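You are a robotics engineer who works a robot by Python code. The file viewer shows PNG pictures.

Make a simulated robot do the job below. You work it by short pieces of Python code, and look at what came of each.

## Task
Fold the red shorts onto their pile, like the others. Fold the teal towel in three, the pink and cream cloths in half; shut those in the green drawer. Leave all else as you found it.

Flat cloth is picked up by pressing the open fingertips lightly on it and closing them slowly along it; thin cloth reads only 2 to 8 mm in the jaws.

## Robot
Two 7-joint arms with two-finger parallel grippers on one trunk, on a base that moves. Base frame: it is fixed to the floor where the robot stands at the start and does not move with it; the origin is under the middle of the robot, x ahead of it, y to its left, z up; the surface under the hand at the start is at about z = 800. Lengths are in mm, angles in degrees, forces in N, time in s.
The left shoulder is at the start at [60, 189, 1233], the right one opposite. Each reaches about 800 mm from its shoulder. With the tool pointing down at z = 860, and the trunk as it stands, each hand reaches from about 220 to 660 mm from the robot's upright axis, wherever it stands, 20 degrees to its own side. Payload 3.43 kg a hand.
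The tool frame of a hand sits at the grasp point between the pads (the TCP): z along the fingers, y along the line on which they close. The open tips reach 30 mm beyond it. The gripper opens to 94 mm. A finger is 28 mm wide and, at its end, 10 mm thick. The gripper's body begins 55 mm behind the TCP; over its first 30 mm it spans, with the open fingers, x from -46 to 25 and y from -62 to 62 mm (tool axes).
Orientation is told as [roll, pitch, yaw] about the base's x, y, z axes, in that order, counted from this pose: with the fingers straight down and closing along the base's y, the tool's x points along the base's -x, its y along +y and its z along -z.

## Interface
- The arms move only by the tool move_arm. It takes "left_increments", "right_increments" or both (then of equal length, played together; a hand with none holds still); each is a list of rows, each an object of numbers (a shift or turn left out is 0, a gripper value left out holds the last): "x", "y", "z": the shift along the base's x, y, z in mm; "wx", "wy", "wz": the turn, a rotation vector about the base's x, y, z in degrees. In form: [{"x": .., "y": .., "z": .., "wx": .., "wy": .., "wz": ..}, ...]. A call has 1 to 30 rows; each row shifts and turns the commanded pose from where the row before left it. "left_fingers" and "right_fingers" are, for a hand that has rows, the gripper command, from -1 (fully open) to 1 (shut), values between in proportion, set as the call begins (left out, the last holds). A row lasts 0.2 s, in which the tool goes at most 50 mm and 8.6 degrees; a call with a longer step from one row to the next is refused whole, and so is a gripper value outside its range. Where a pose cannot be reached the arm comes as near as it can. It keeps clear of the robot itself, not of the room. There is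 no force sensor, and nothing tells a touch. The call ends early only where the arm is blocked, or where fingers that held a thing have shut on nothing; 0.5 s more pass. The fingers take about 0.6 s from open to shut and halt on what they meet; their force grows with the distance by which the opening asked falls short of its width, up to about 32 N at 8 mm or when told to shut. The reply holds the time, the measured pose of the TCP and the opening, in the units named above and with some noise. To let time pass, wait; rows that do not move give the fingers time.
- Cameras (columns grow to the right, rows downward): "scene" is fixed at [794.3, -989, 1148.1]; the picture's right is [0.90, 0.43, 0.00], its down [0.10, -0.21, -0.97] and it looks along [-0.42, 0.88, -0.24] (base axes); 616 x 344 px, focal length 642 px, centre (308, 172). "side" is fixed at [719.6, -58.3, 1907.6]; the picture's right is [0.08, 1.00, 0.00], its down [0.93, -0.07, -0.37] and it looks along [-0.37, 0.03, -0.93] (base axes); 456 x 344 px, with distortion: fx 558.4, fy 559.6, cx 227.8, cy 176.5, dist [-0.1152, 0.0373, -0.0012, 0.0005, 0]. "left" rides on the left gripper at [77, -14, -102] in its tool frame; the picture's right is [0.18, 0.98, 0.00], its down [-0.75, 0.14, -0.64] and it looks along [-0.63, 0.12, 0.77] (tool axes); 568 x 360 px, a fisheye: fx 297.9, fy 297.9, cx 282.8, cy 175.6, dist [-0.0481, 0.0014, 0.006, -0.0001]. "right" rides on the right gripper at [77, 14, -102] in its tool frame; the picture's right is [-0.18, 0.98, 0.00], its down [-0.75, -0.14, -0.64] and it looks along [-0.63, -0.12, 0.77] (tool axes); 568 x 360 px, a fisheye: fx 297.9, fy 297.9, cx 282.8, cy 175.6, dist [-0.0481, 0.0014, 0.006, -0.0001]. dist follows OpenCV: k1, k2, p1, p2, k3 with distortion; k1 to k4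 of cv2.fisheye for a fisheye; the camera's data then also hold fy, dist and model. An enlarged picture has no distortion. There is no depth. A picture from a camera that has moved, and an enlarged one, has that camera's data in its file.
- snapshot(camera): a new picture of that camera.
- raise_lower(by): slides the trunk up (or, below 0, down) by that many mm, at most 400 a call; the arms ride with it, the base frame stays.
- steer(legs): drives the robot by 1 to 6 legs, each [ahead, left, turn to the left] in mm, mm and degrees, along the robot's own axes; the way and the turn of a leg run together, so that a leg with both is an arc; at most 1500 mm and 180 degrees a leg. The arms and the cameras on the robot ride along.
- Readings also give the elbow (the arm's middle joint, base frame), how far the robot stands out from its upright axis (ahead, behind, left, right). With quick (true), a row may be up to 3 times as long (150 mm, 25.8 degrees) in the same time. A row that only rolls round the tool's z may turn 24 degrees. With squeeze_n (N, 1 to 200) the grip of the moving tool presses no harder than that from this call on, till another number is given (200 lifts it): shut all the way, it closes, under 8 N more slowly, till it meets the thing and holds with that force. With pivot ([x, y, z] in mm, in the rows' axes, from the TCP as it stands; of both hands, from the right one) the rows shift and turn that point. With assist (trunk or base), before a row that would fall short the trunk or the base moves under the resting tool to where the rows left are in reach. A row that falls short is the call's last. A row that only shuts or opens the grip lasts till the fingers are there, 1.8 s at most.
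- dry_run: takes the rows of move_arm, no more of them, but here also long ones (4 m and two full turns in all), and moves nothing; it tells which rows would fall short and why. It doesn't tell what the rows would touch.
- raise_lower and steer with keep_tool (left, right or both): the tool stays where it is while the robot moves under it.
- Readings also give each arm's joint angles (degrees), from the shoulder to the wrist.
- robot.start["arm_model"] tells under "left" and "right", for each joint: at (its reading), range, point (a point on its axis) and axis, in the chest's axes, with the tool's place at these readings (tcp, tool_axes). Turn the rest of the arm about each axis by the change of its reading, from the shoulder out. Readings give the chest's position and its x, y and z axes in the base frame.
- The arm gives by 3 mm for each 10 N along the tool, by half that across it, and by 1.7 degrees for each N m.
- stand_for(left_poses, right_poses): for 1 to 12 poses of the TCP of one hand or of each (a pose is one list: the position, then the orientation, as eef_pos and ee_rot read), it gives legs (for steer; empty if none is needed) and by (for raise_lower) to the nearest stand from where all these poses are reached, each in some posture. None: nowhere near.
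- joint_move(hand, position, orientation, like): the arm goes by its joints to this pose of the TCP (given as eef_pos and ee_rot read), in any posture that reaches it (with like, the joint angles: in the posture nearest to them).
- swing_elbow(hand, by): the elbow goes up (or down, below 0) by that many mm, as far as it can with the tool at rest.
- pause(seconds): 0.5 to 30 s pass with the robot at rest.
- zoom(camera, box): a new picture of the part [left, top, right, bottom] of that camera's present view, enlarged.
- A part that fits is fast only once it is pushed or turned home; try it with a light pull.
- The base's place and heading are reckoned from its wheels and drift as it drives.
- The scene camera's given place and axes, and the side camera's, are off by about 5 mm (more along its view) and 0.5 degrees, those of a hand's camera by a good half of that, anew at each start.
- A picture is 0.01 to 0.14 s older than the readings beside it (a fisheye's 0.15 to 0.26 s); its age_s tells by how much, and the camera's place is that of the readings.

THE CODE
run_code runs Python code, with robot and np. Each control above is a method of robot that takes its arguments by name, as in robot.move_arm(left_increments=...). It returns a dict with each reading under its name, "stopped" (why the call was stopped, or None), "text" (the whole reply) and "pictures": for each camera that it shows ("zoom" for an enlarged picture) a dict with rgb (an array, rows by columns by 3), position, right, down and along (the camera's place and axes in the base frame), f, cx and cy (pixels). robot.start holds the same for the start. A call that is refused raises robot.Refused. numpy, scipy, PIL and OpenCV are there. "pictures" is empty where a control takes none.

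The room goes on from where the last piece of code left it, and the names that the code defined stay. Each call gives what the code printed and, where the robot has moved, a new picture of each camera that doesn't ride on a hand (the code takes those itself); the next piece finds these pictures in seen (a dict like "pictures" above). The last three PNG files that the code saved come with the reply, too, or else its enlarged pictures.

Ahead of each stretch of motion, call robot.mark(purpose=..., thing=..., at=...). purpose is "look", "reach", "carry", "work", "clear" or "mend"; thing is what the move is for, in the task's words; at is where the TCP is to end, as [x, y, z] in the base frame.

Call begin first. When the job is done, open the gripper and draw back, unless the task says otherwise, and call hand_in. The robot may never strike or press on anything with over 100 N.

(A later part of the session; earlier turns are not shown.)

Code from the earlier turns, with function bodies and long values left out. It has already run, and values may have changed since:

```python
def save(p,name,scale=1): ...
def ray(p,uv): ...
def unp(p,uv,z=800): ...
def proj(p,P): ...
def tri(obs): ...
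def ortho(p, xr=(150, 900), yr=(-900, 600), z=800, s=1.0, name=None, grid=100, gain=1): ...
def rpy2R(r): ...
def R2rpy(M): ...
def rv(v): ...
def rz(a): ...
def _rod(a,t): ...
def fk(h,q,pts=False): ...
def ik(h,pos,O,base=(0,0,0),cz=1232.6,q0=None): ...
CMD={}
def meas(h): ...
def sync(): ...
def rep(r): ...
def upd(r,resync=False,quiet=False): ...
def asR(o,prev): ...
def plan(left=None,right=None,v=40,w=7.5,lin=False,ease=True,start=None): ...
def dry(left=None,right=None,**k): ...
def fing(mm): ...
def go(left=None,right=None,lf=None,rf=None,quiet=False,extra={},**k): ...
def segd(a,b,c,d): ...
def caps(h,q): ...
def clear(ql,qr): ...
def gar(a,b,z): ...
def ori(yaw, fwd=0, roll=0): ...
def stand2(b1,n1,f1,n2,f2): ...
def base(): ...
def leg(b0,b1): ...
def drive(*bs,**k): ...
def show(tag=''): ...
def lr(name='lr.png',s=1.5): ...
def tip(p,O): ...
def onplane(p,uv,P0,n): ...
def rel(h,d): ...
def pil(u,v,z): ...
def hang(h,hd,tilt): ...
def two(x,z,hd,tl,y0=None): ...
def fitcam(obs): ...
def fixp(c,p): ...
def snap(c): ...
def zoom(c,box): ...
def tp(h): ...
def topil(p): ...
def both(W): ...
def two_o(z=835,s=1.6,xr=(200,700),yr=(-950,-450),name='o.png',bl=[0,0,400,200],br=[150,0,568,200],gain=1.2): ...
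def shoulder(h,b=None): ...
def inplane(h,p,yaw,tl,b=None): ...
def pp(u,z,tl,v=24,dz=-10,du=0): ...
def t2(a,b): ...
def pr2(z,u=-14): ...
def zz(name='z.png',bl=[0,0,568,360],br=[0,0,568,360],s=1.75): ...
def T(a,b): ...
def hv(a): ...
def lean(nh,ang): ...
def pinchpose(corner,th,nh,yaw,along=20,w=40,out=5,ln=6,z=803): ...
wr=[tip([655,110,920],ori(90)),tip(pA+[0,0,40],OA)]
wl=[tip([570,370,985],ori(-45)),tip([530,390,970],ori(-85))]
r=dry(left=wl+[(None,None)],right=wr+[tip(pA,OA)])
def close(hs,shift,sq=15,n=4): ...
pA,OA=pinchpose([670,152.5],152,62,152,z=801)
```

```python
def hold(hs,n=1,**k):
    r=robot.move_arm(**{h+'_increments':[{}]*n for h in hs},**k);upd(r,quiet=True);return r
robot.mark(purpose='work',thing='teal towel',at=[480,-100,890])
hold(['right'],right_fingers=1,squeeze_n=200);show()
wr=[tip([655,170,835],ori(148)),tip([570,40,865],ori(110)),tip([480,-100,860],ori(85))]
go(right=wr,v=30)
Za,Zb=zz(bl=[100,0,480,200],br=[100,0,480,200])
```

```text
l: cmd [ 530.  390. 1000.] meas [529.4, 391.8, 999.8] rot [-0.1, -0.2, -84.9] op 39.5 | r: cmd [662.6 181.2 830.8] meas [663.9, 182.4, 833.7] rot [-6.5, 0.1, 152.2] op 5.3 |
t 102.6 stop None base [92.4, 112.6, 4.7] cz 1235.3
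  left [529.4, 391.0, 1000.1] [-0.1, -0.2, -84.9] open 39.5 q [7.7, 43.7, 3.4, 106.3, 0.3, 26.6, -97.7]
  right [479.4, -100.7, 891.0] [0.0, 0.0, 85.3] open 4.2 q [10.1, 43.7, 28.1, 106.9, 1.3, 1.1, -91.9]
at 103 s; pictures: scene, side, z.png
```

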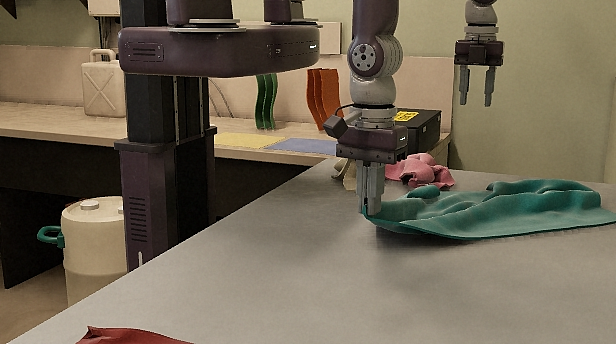

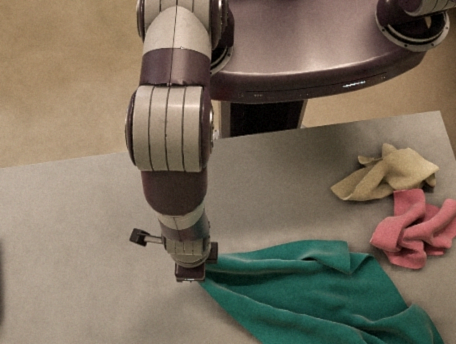

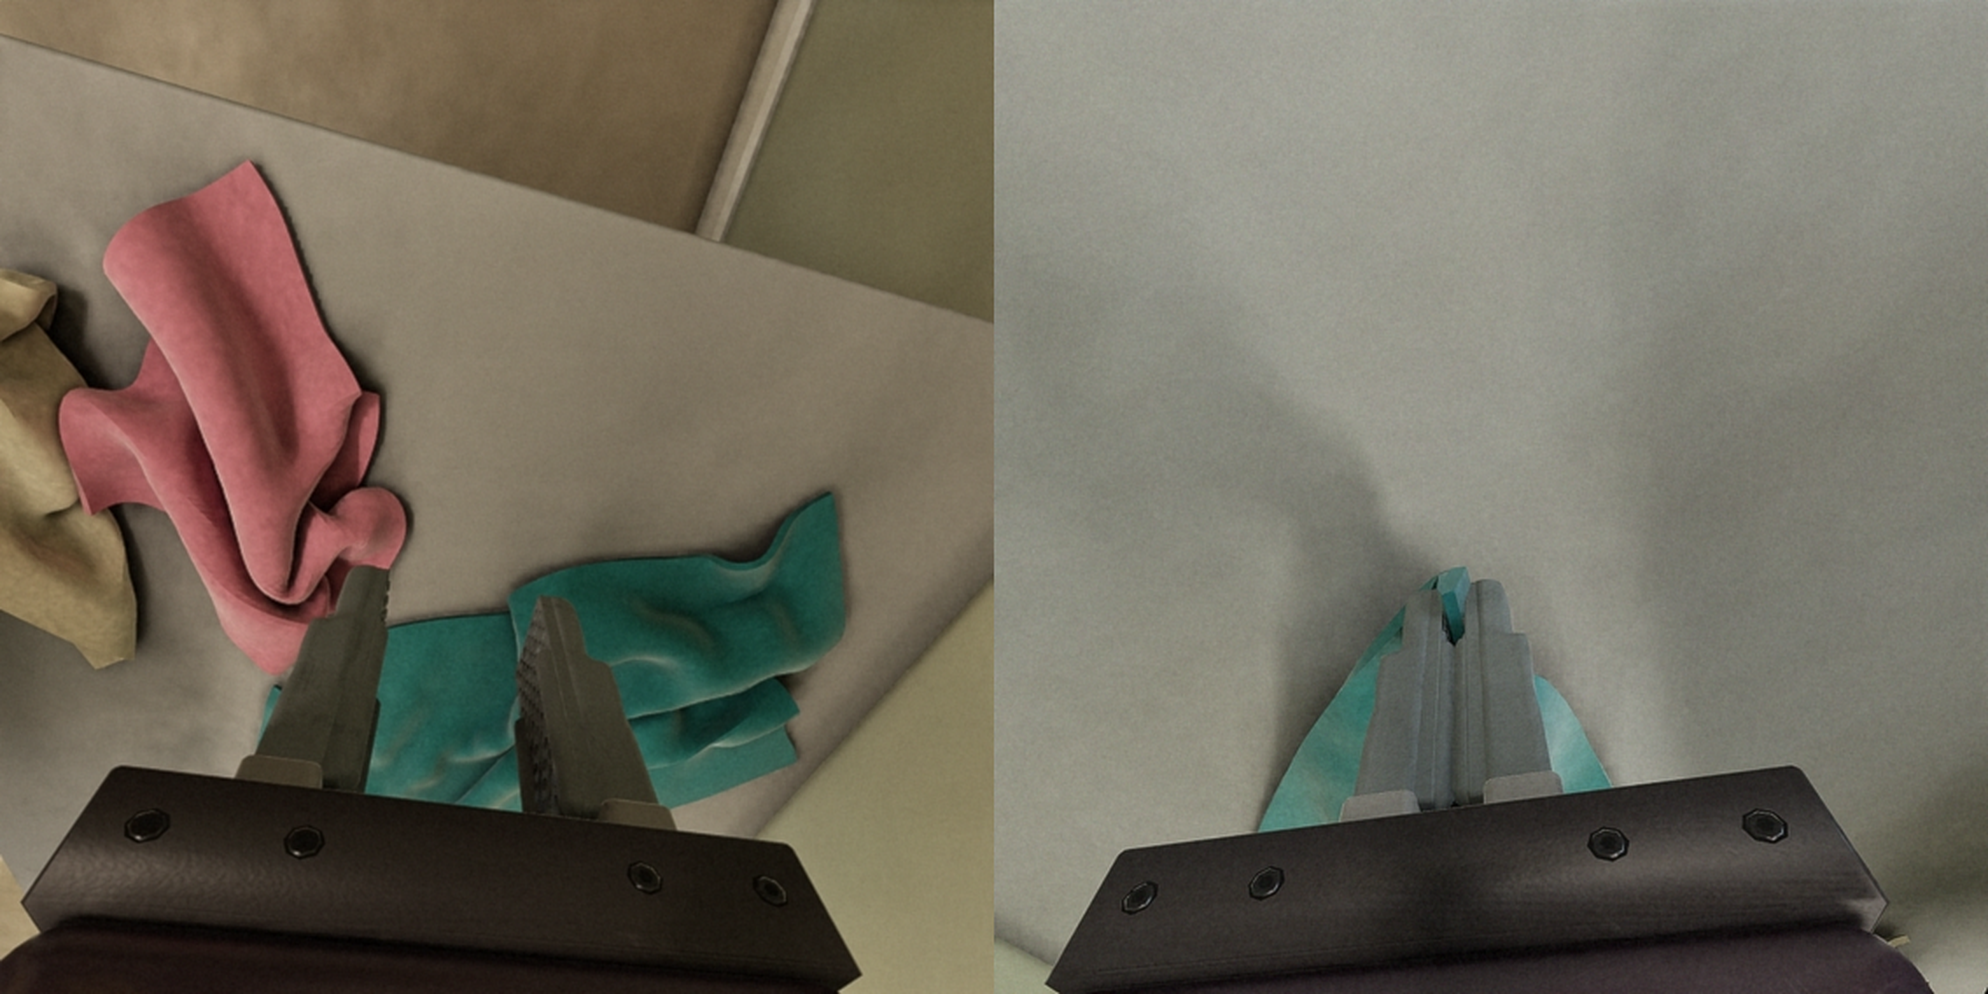

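```python
Zs=zoom('side',[270,215,420,330]);save(Zs,'z1.png',3)
ortho(Zs,xr=(400,640),yr=(0,330),z=806,s=4,grid=20,name='o.png',gain=1.2)
save(zoom('scene',[340,140,616,260]),'c.png',2.4)
```

```text
at 103 s; pictures: z1.png, o.png, c.png
```

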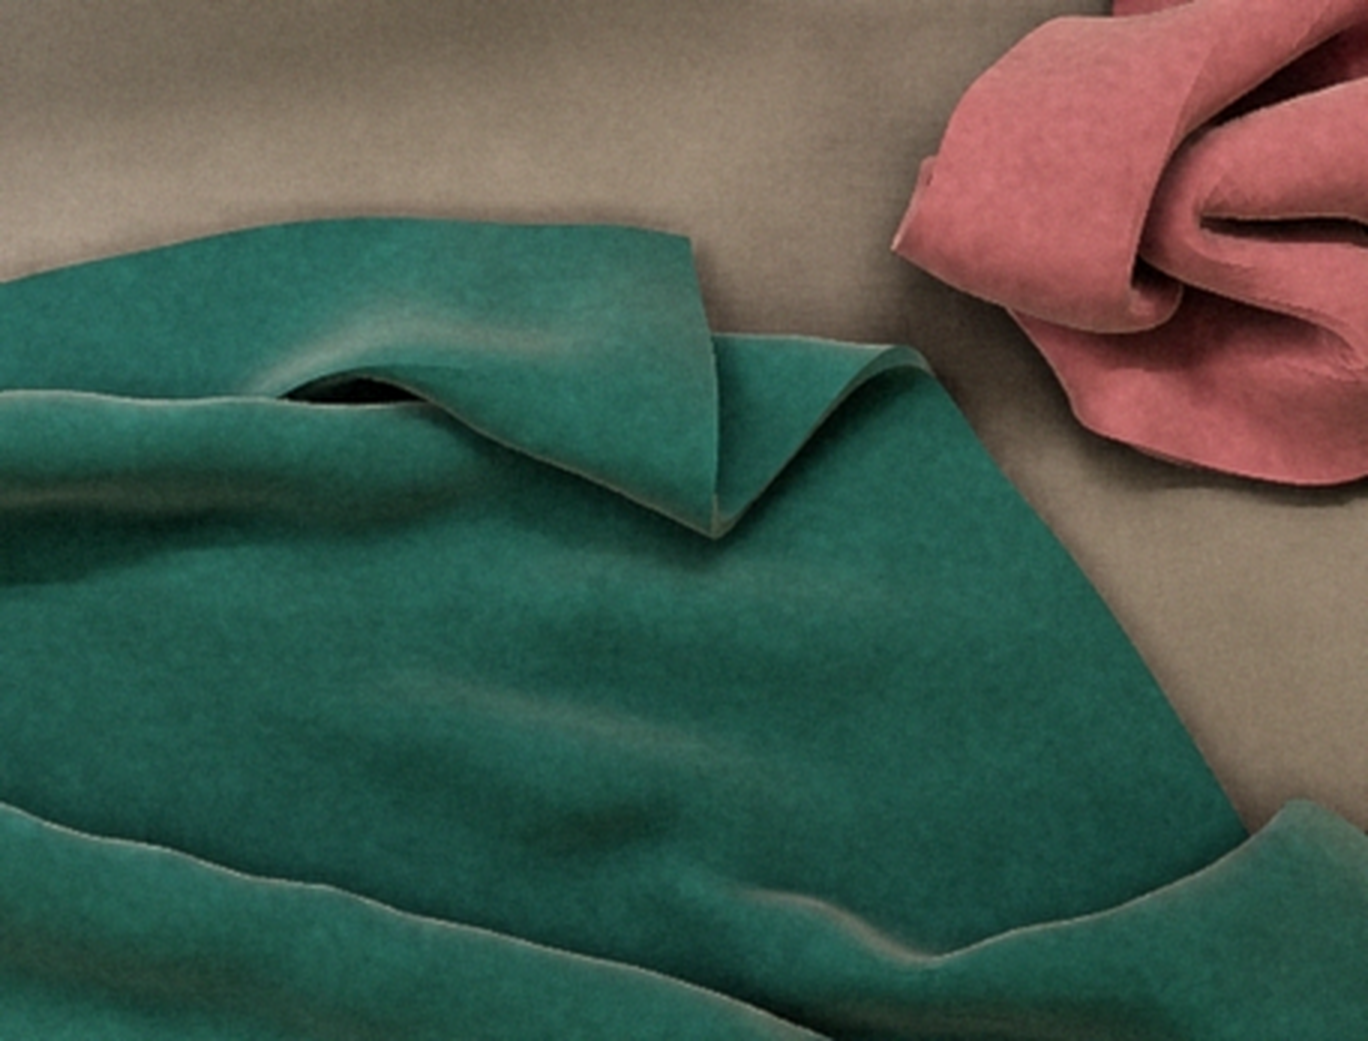

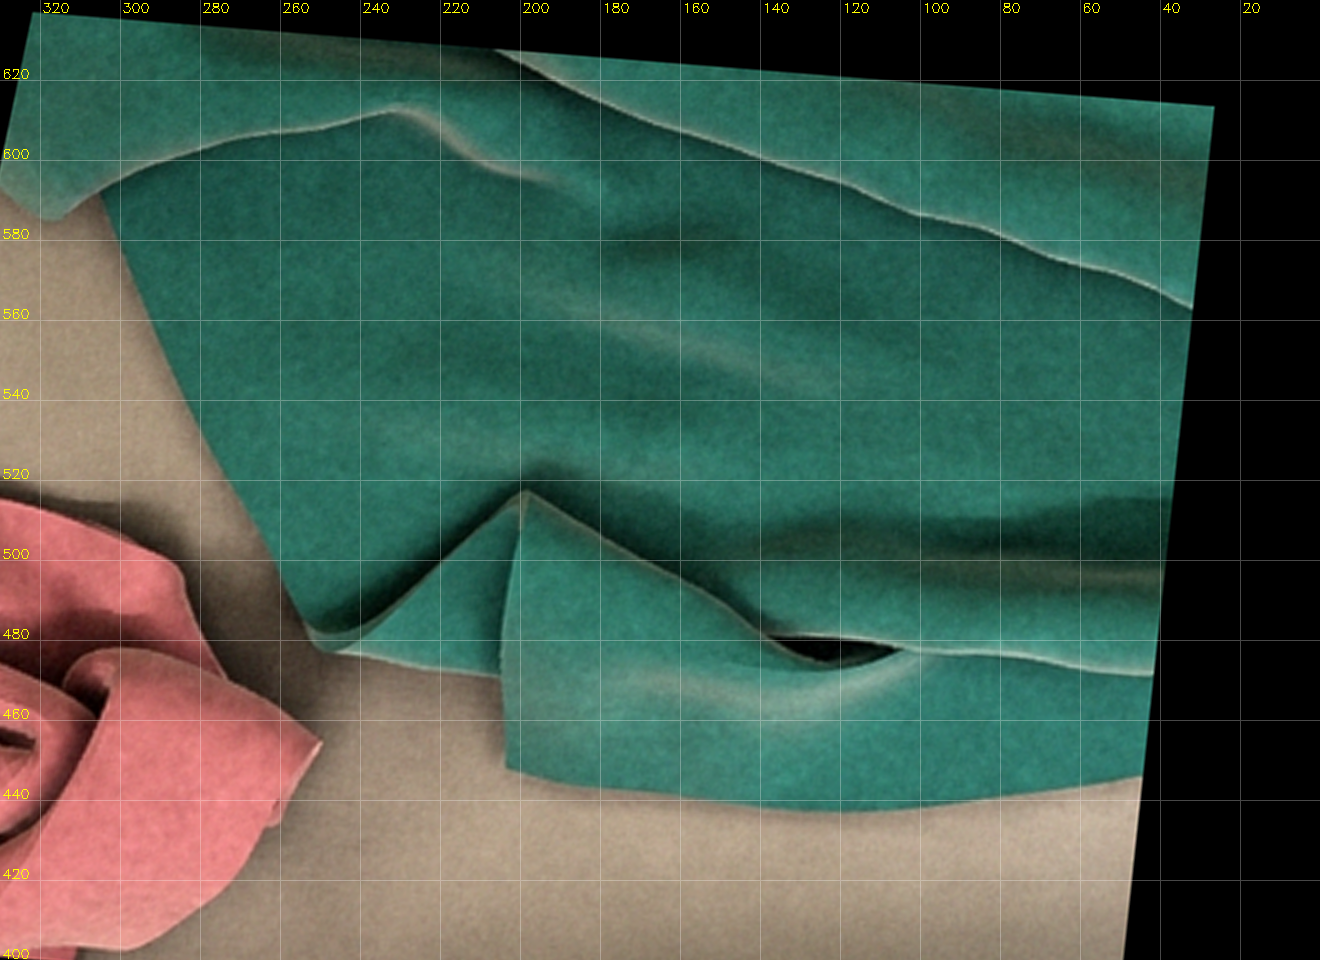

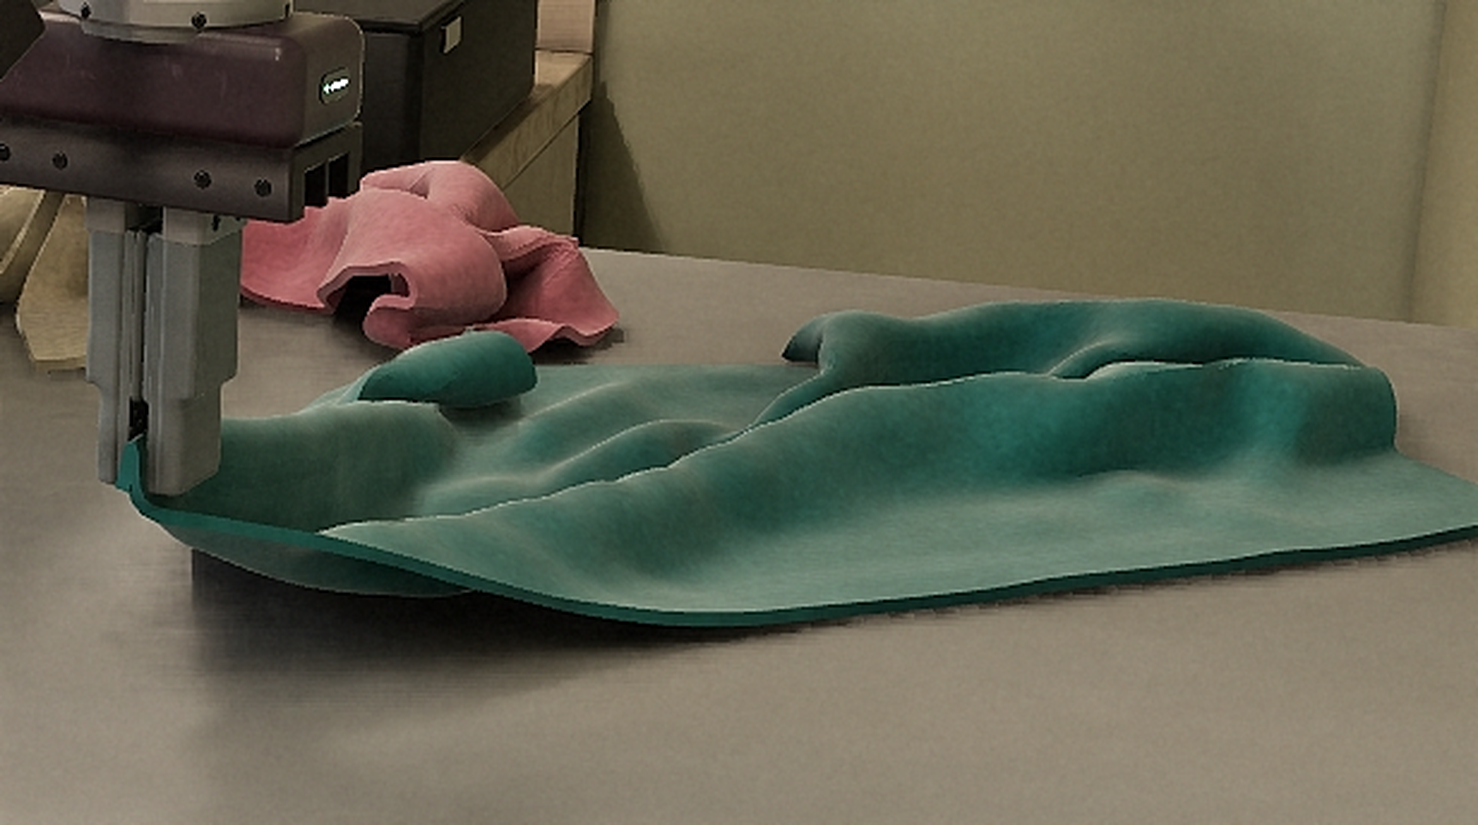

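```python
pB,OB=pinchpose([447,200],-97,-7,-97,along=19,w=36,out=5,ln=10,z=803)
wl=[tip([490,260,930],ori(-92)),tip(pB+[0,0,45],OB)]
r=dry(left=wl+[tip(pB,OB)])
if 'every row' in r['text']:
    robot.mark(purpose='reach',thing='teal towel',at=tip(pB,OB)[0].tolist())
    go(left=wl,lf=36)
    Za=zoom('left',[170,30,400,230]);ortho(Za,xr=(400,540),yr=(120,260),z=808,s=5,grid=20,name='o.png',gain=1.3);save(Za,'z1.png',1.6)
```

```text
9 rows: every row is in reach
t 105.7 stop None base [92.4, 112.6, 4.7] cz 1235.1
  left [452.9, 181.8, 879.5] [9.9, 0.1, -96.9] open 35.6 q [-27.6, 45.8, 29.2, 106.4, 14.2, -11.5, -88.3]
  right [480.3, -101.5, 890.8] [0.0, 0.0, 84.9] open 4.2 q [10.0, 43.9, 27.9, 106.8, 0.3, 1.3, -90.5]
at 106 s; pictures: scene, side, o.png, z1.png
```

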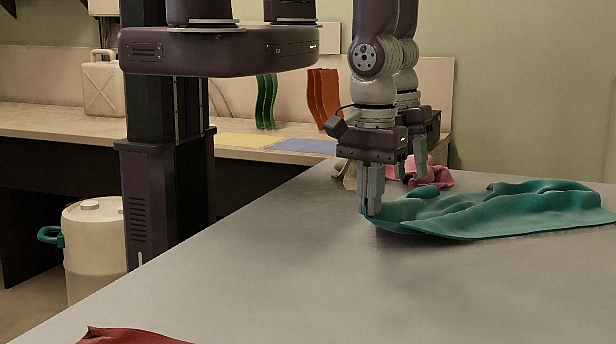

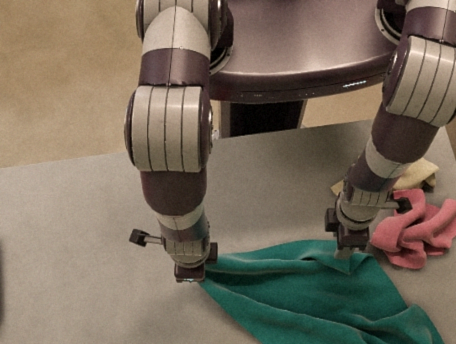

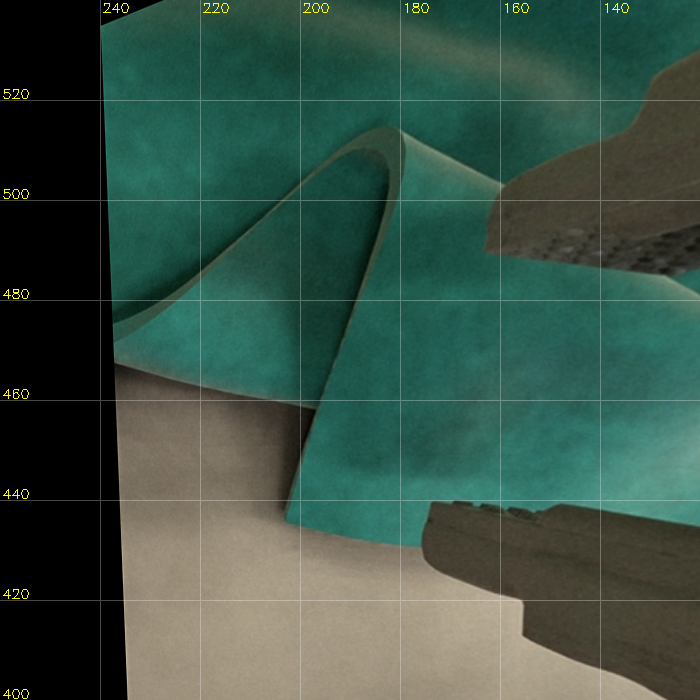

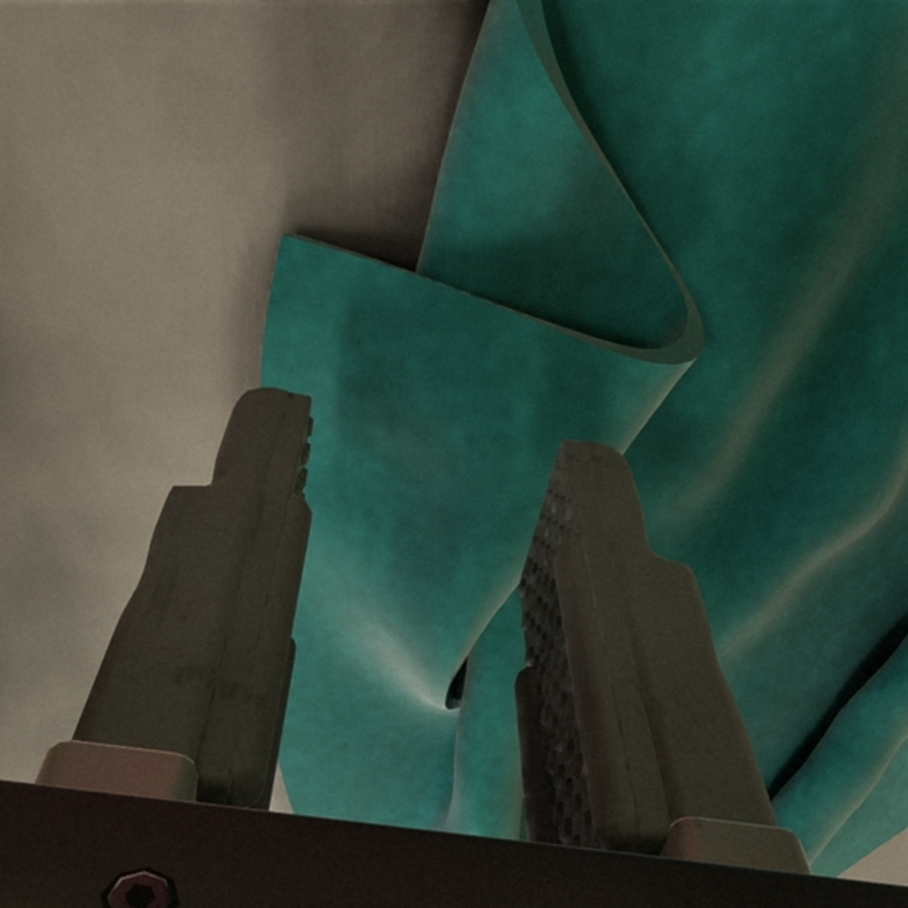

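```python
pB,OB=pinchpose([435,203],-98,-8,-98,along=20,w=33,out=4,ln=14,z=804.5)
go(left=[tip(pB+[0,0,22],OB),tip(pB,OB)],v=14,lf=33,quiet=True);show()
save(zoom('left',[200,40,380,190]),'r0.png',1.3)
robot.mark(purpose='work',thing='teal towel',at=tip(pB,OB)[0].tolist())
close(['left'],{'left':2*hv(-8)+[0,0,-2]},n=3)
save(zoom('left',[200,40,380,190]),'r.png',1.3)
```

```text
l: cmd [437.4 182.5 833.6] meas [437.2, 182.8, 836.4] rot [14.1, 0.0, -97.8] op 32.5 | r: cmd [ 480. -100.  890.] meas [479.9, -101.5, 891.1] rot [0.0, 0.0, 84.9] op 4.2 |
closed l: cmd [439.4 182.2 831.6] meas [438.4, 182.4, 832.8] rot [14.1, 0.0, -97.9] op 0.0 | r: cmd [ 480. -100.  890.] meas [480.1, -101.5, 891.0] rot [0.0, 0.0, 84.9] op 4.2 |
at 110 s; pictures: scene, side, r0.png, r.png
```

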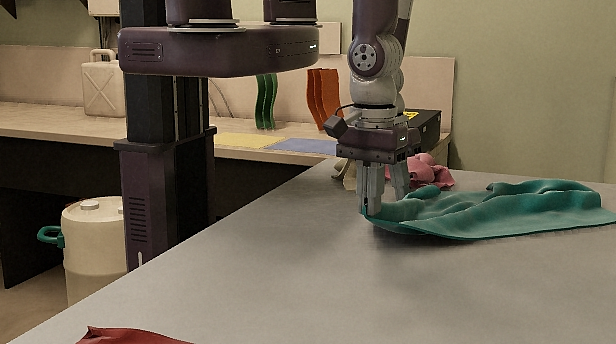

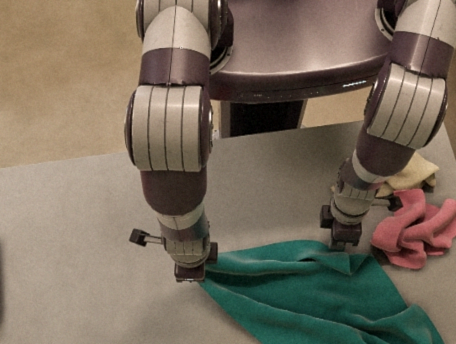

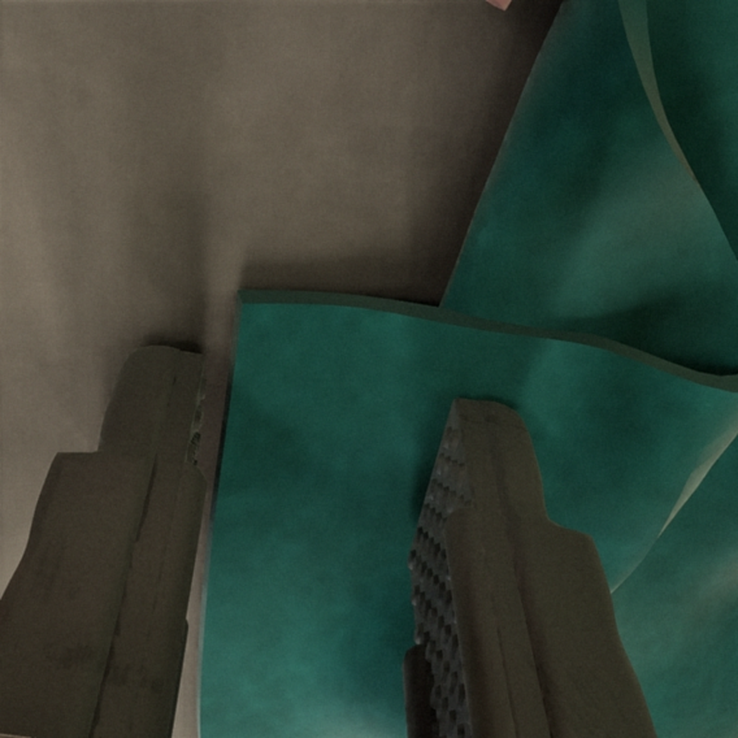

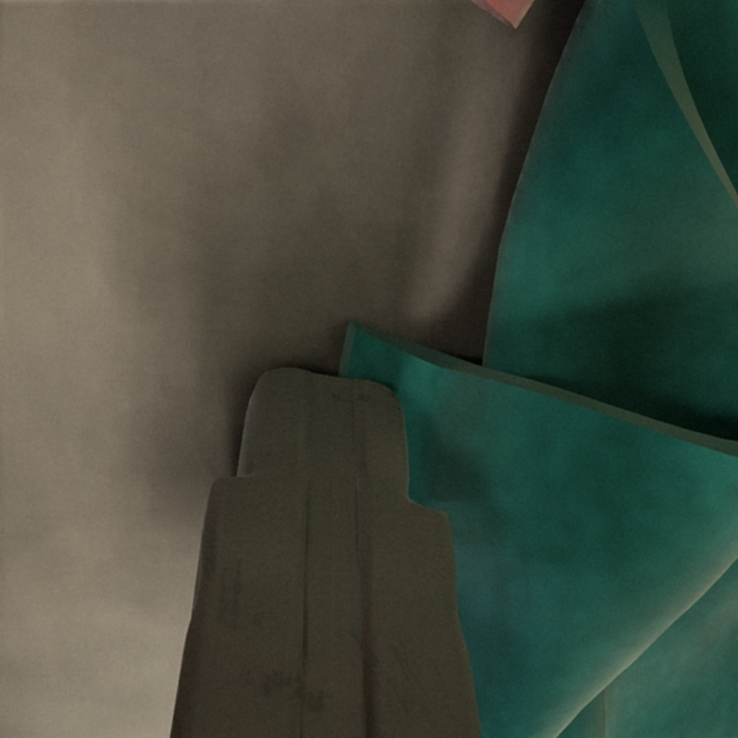

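```python
robot.mark(purpose='mend',thing='teal towel',at=[450,183,834])
OB=lean(-8,7)@ori(-98)
go(left=[tip([446,183,820],OB),tip([452,183,838],OB)],v=15,lf=None,quiet=True)
hold(['left'],left_fingers=fing(36),squeeze_n=200);show()
Za=zoom('left',[170,30,400,230]);ortho(Za,xr=(400,540),yr=(120,260),z=807,s=5,grid=20,name='o.png',gain=1.3);save(Za,'z1.png',1.6)
```

```text
l: cmd [448.4 183.5 867.8] meas [448.4, 185.0, 867.6] rot [6.9, 0.1, -98.0] op 36.1 | r: cmd [ 480. -100.  890.] meas [480.3, -101.5, 890.8] rot [0.0, 0.0, 84.9] op 4.2 |
at 112 s; pictures: scene, side, o.png, z1.png
```

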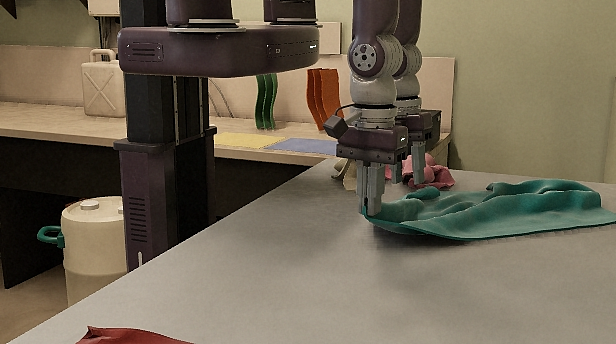

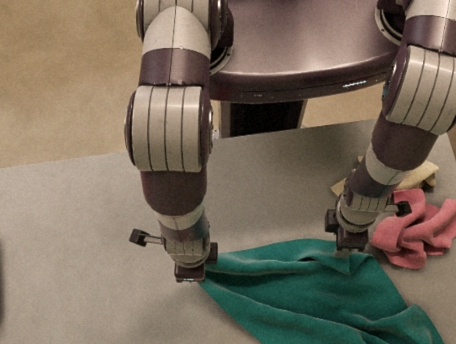

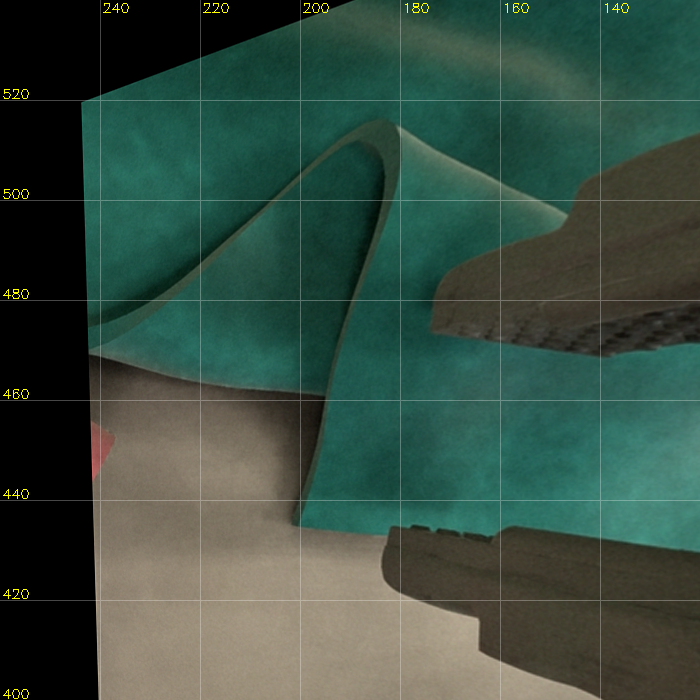

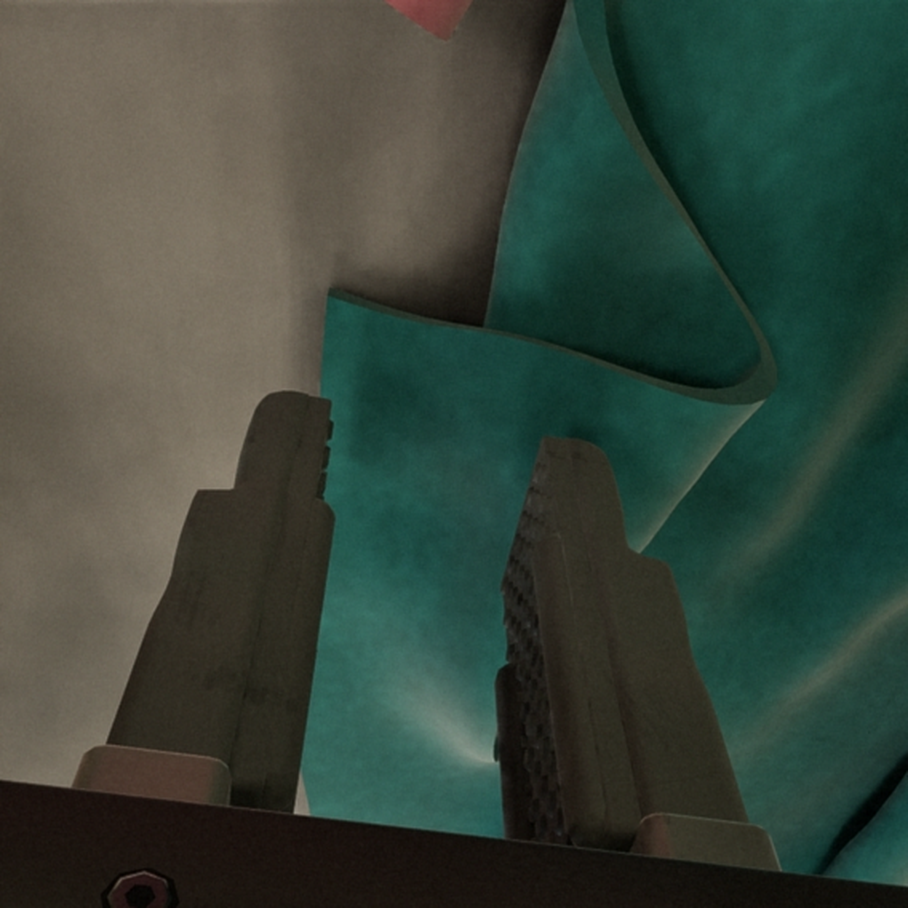

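```python
pB,OB=pinchpose([435,201.5],-96,-6,-96,along=19,w=36,out=4,ln=7,z=802.5)
go(left=[tip(pB+[0,0,18],OB),tip(pB,OB)],v=14,quiet=True);show()
save(zoom('left',[200,40,380,190]),'r0.png',1.3)
```

```text
l: cmd [443.3 181.5 832.3] meas [442.9, 182.3, 836.1] rot [7.5, 0.1, -96.1] op 36.1 | r: cmd [ 480. -100.  890.] meas [480.0, -101.4, 890.8] rot [0.0, 0.0, 84.9] op 4.2 |
at 113 s; pictures: scene, side, r0.png
```

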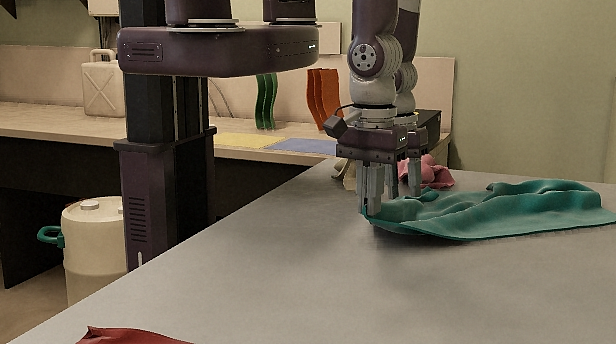

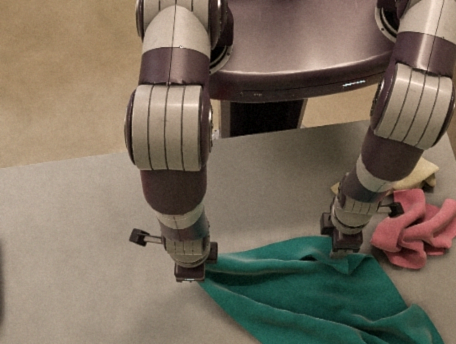

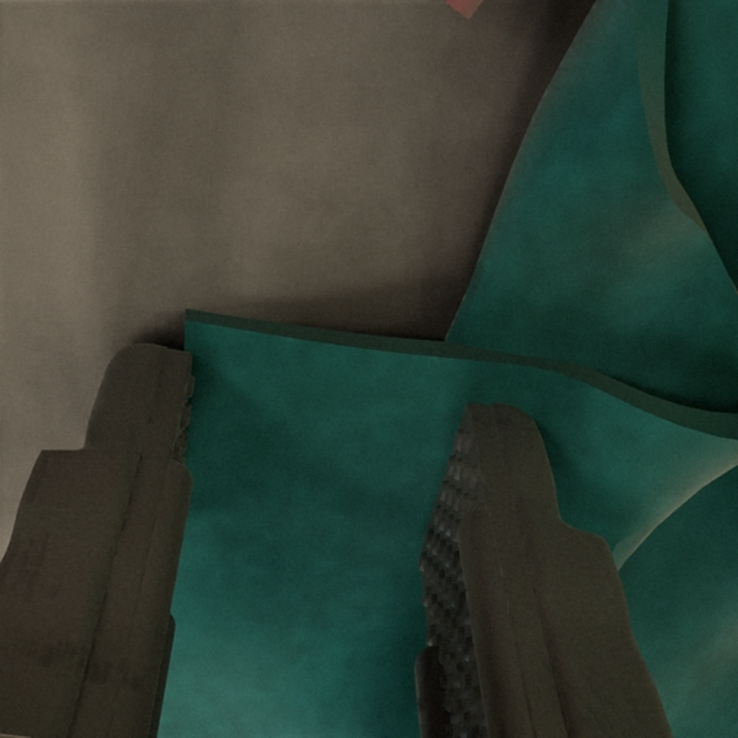

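```python
close(['left'],{'left':3*hv(-6)+[0,0,-1.5]},n=3,sq=20)
save(zoom('left',[200,40,380,190]),'r.png',1.3)
```

```text
closed l: cmd [446.3 181.2 830.8] meas [449.4, 181.1, 837.2] rot [8.0, -0.2, -96.0] op 0.0 | r: cmd [ 480. -100.  890.] meas [479.9, -101.6, 890.8] rot [0.0, 0.0, 84.9] op 4.2 |
at 115 s; pictures: scene, side, r.png
```

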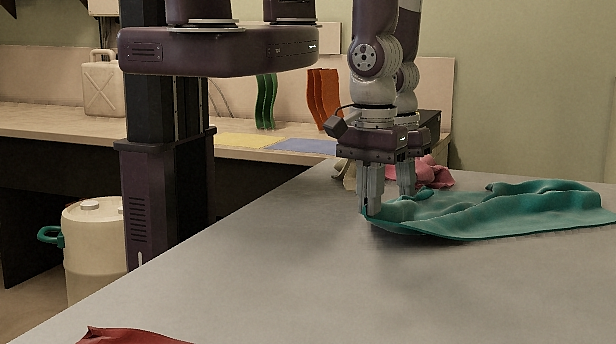

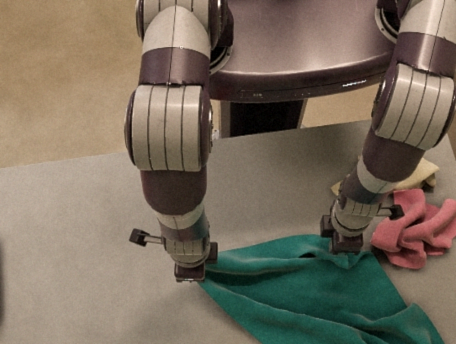

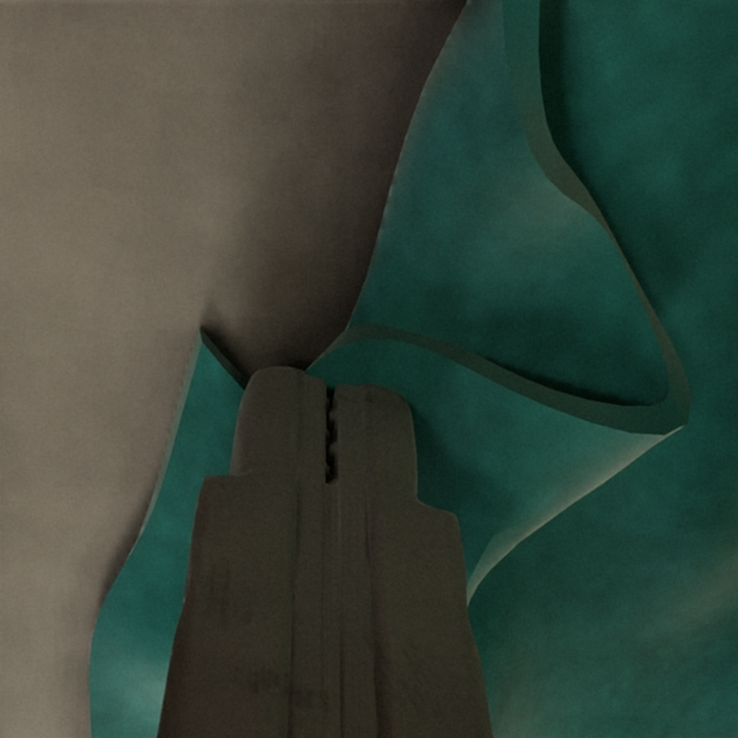

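```python
O0=ori(-96)
go(left=[tip([449,181,816],O0),tip([436,181,814],O0),tip([433,181,801.5],O0)],v=10,quiet=True);show()
go(left=[tip([388,180,801.5],O0)],v=12,quiet=True);show()
save(zoom('left',[200,40,380,190]),'r.png',1.3)
OB=lean(-6,4)@ori(-96)
go(left=[tip([392,180,818],O0),tip([396,180,838],OB)],v=15,quiet=True)
hold(['left'],left_fingers=fing(40),squeeze_n=200);show()
Za=zoom('left',[170,30,400,230]);ortho(Za,xr=(350,490),yr=(120,260),z=806,s=5,grid=20,name='o.png',gain=1.3);save(Za,'z1.png',1.6)
```

```text
l: cmd [433.  181.  831.5] meas [434.0, 181.7, 837.5] rot [0.8, 0.0, -96.1] op 0.0 | r: cmd [ 480. -100.  890.] meas [479.7, -101.2, 891.4] rot [0.0, 0.0, 84.9] op 4.2 |
 l: cmd [388.  180.  831.5] meas [391.7, 179.8, 837.4] rot [1.3, -0.1, -96.1] op 0.0 | r: cmd [ 480. -100.  890.] meas [480.0, -101.4, 891.0] rot [0.0, 0.0, 84.9] op 4.2 |
 l: cmd [393.9 180.2 867.9] meas [394.3, 181.8, 867.8] rot [4.0, 0.0, -96.1] op 40.0 | r: cmd [ 480. -100.  890.] meas [480.4, -101.2, 891.3] rot [0.0, 0.0, 84.9] op 4.2 |
at 120 s; pictures: scene, side, r.png, o.png, z1.png
```

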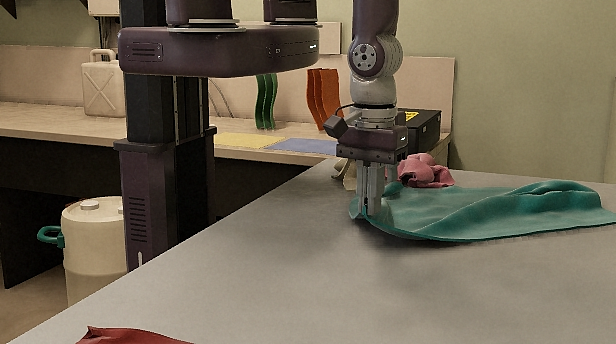

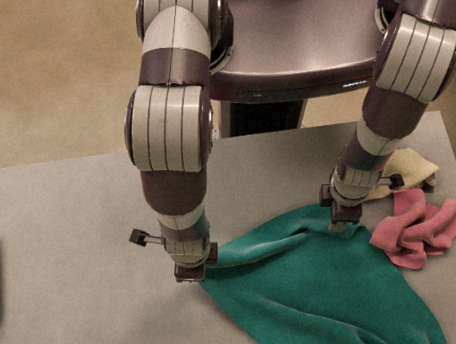

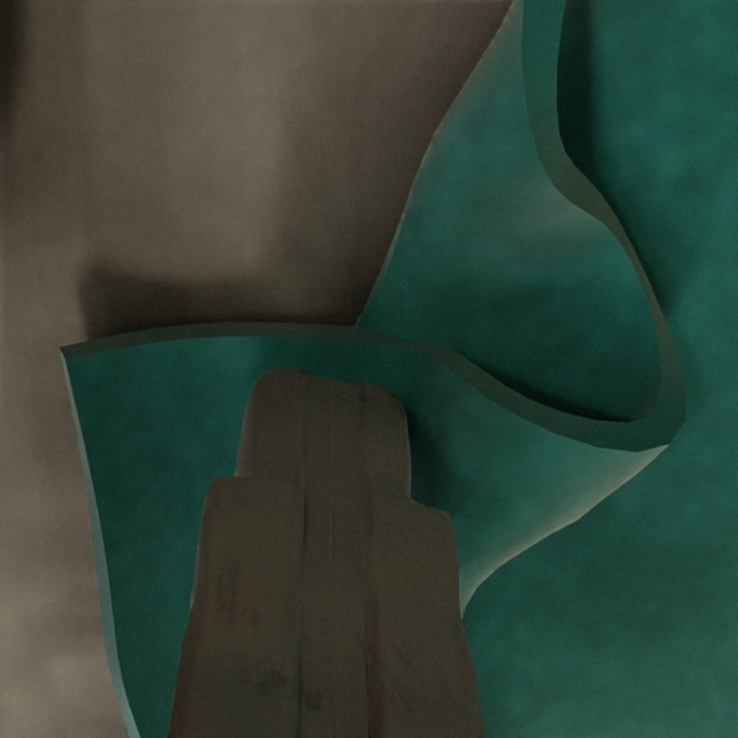

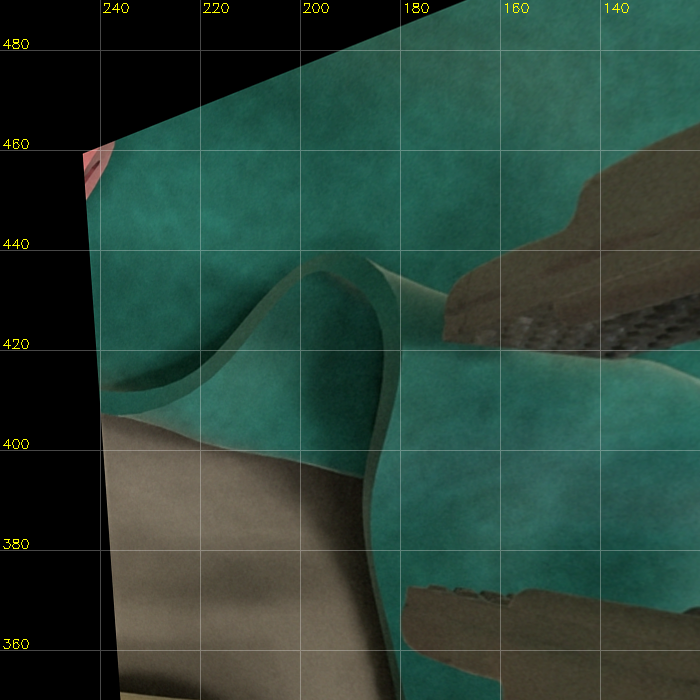

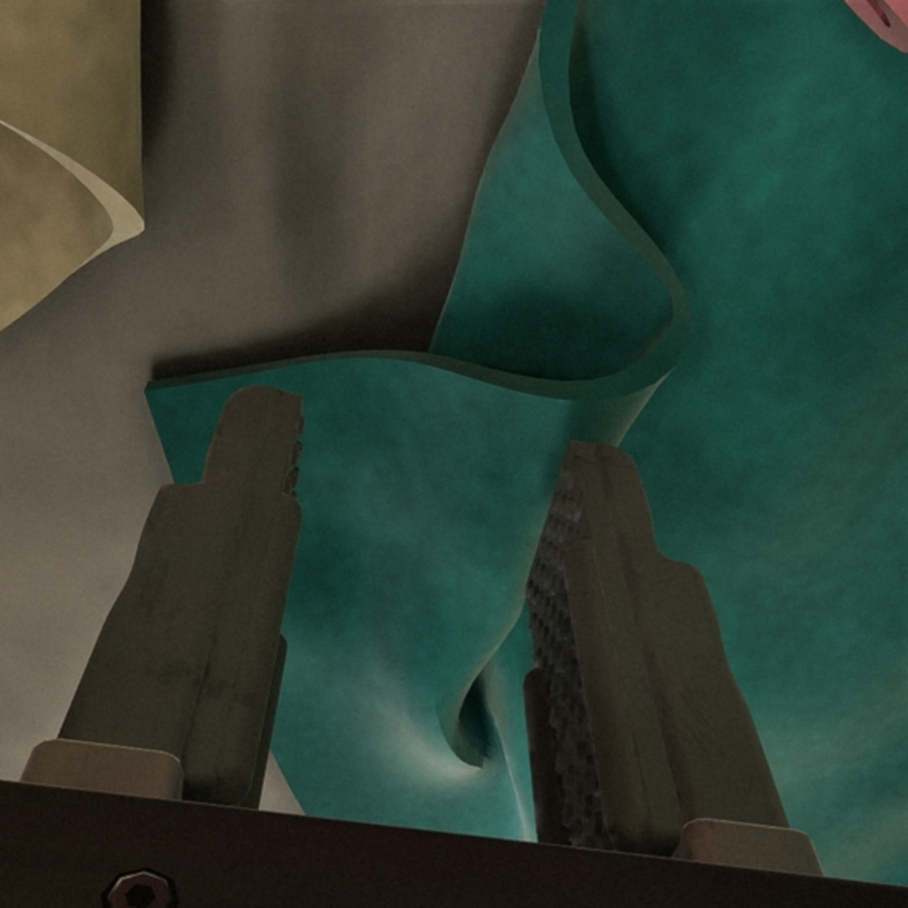

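```python
Za=zoom('left',[120,30,400,260]);ortho(Za,xr=(310,450),yr=(90,230),z=806,s=5,grid=20,name='o.png',gain=1.3)
Zs=zoom('side',[260,175,380,265]);ortho(Zs,xr=(310,450),yr=(60,230),z=806,s=5,grid=20,name='o2.png',gain=1.3)
save(zoom('scene',[330,170,430,235]),'c.png',1.8)
```

```text
at 120 s; pictures: o.png, o2.png, c.png
```

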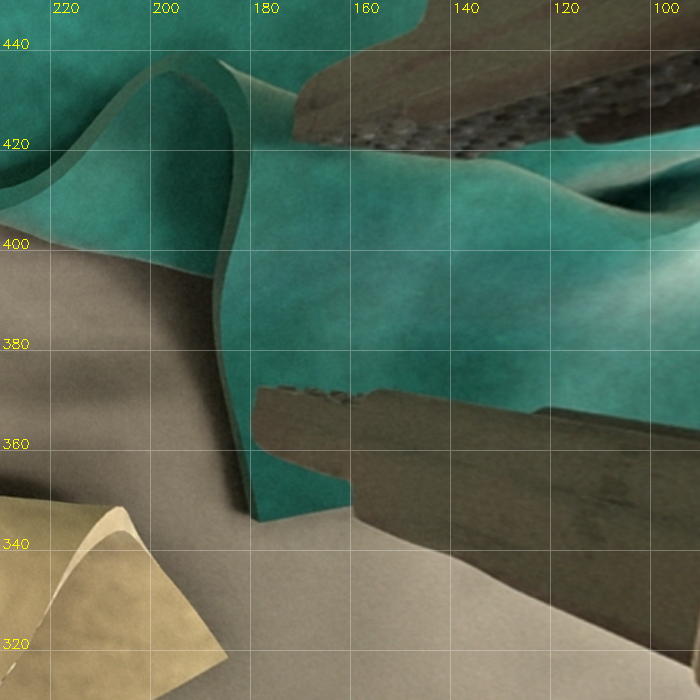

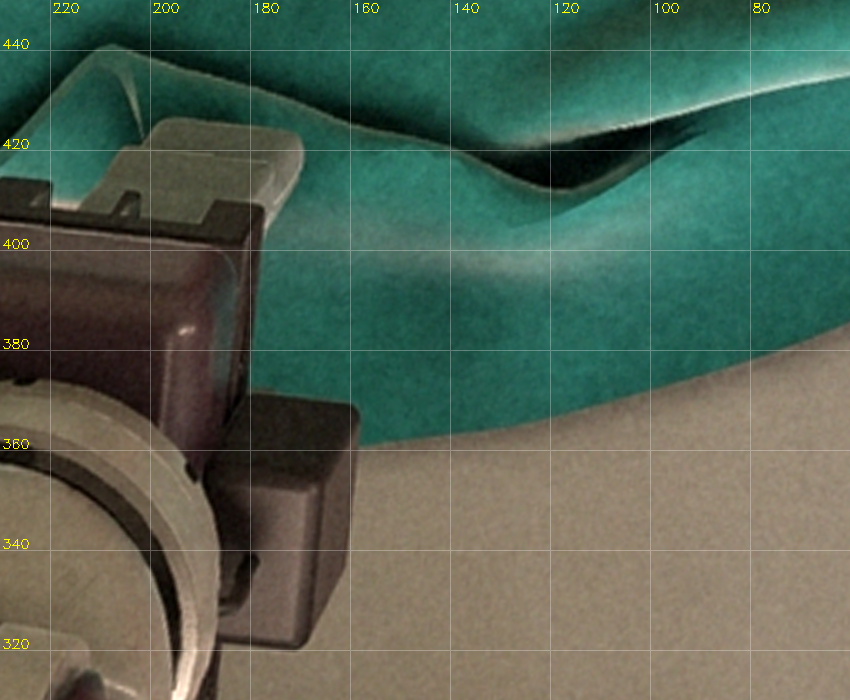

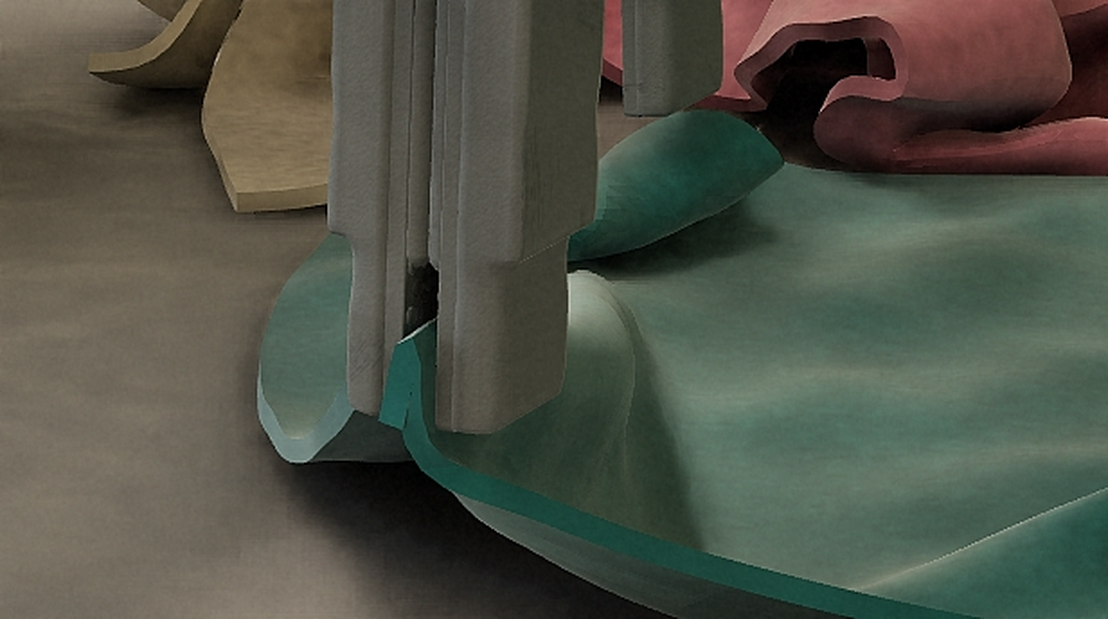

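```python
pB,OB=pinchpose([346,178],-81,9,-81,along=18,w=39,out=8,ln=5,z=800.5)
robot.mark(purpose='reach',thing='teal towel',at=tip(pB,OB)[0].tolist())
go(left=[tip(pB+[0,0,24],OB),tip(pB,OB)],v=14,quiet=True);show()
save(zoom('left',[200,40,380,190]),'r0.png',1.3)
```

```text
l: cmd [357.6 161.6 830.4] meas [357.7, 163.1, 833.2] rot [5.4, 0.1, -81.1] op 40.0 | r: cmd [ 480. -100.  890.] meas [480.0, -101.3, 891.3] rot [0.0, 0.0, 84.9] op 4.2 |
at 121 s; pictures: scene, side, r0.png
```

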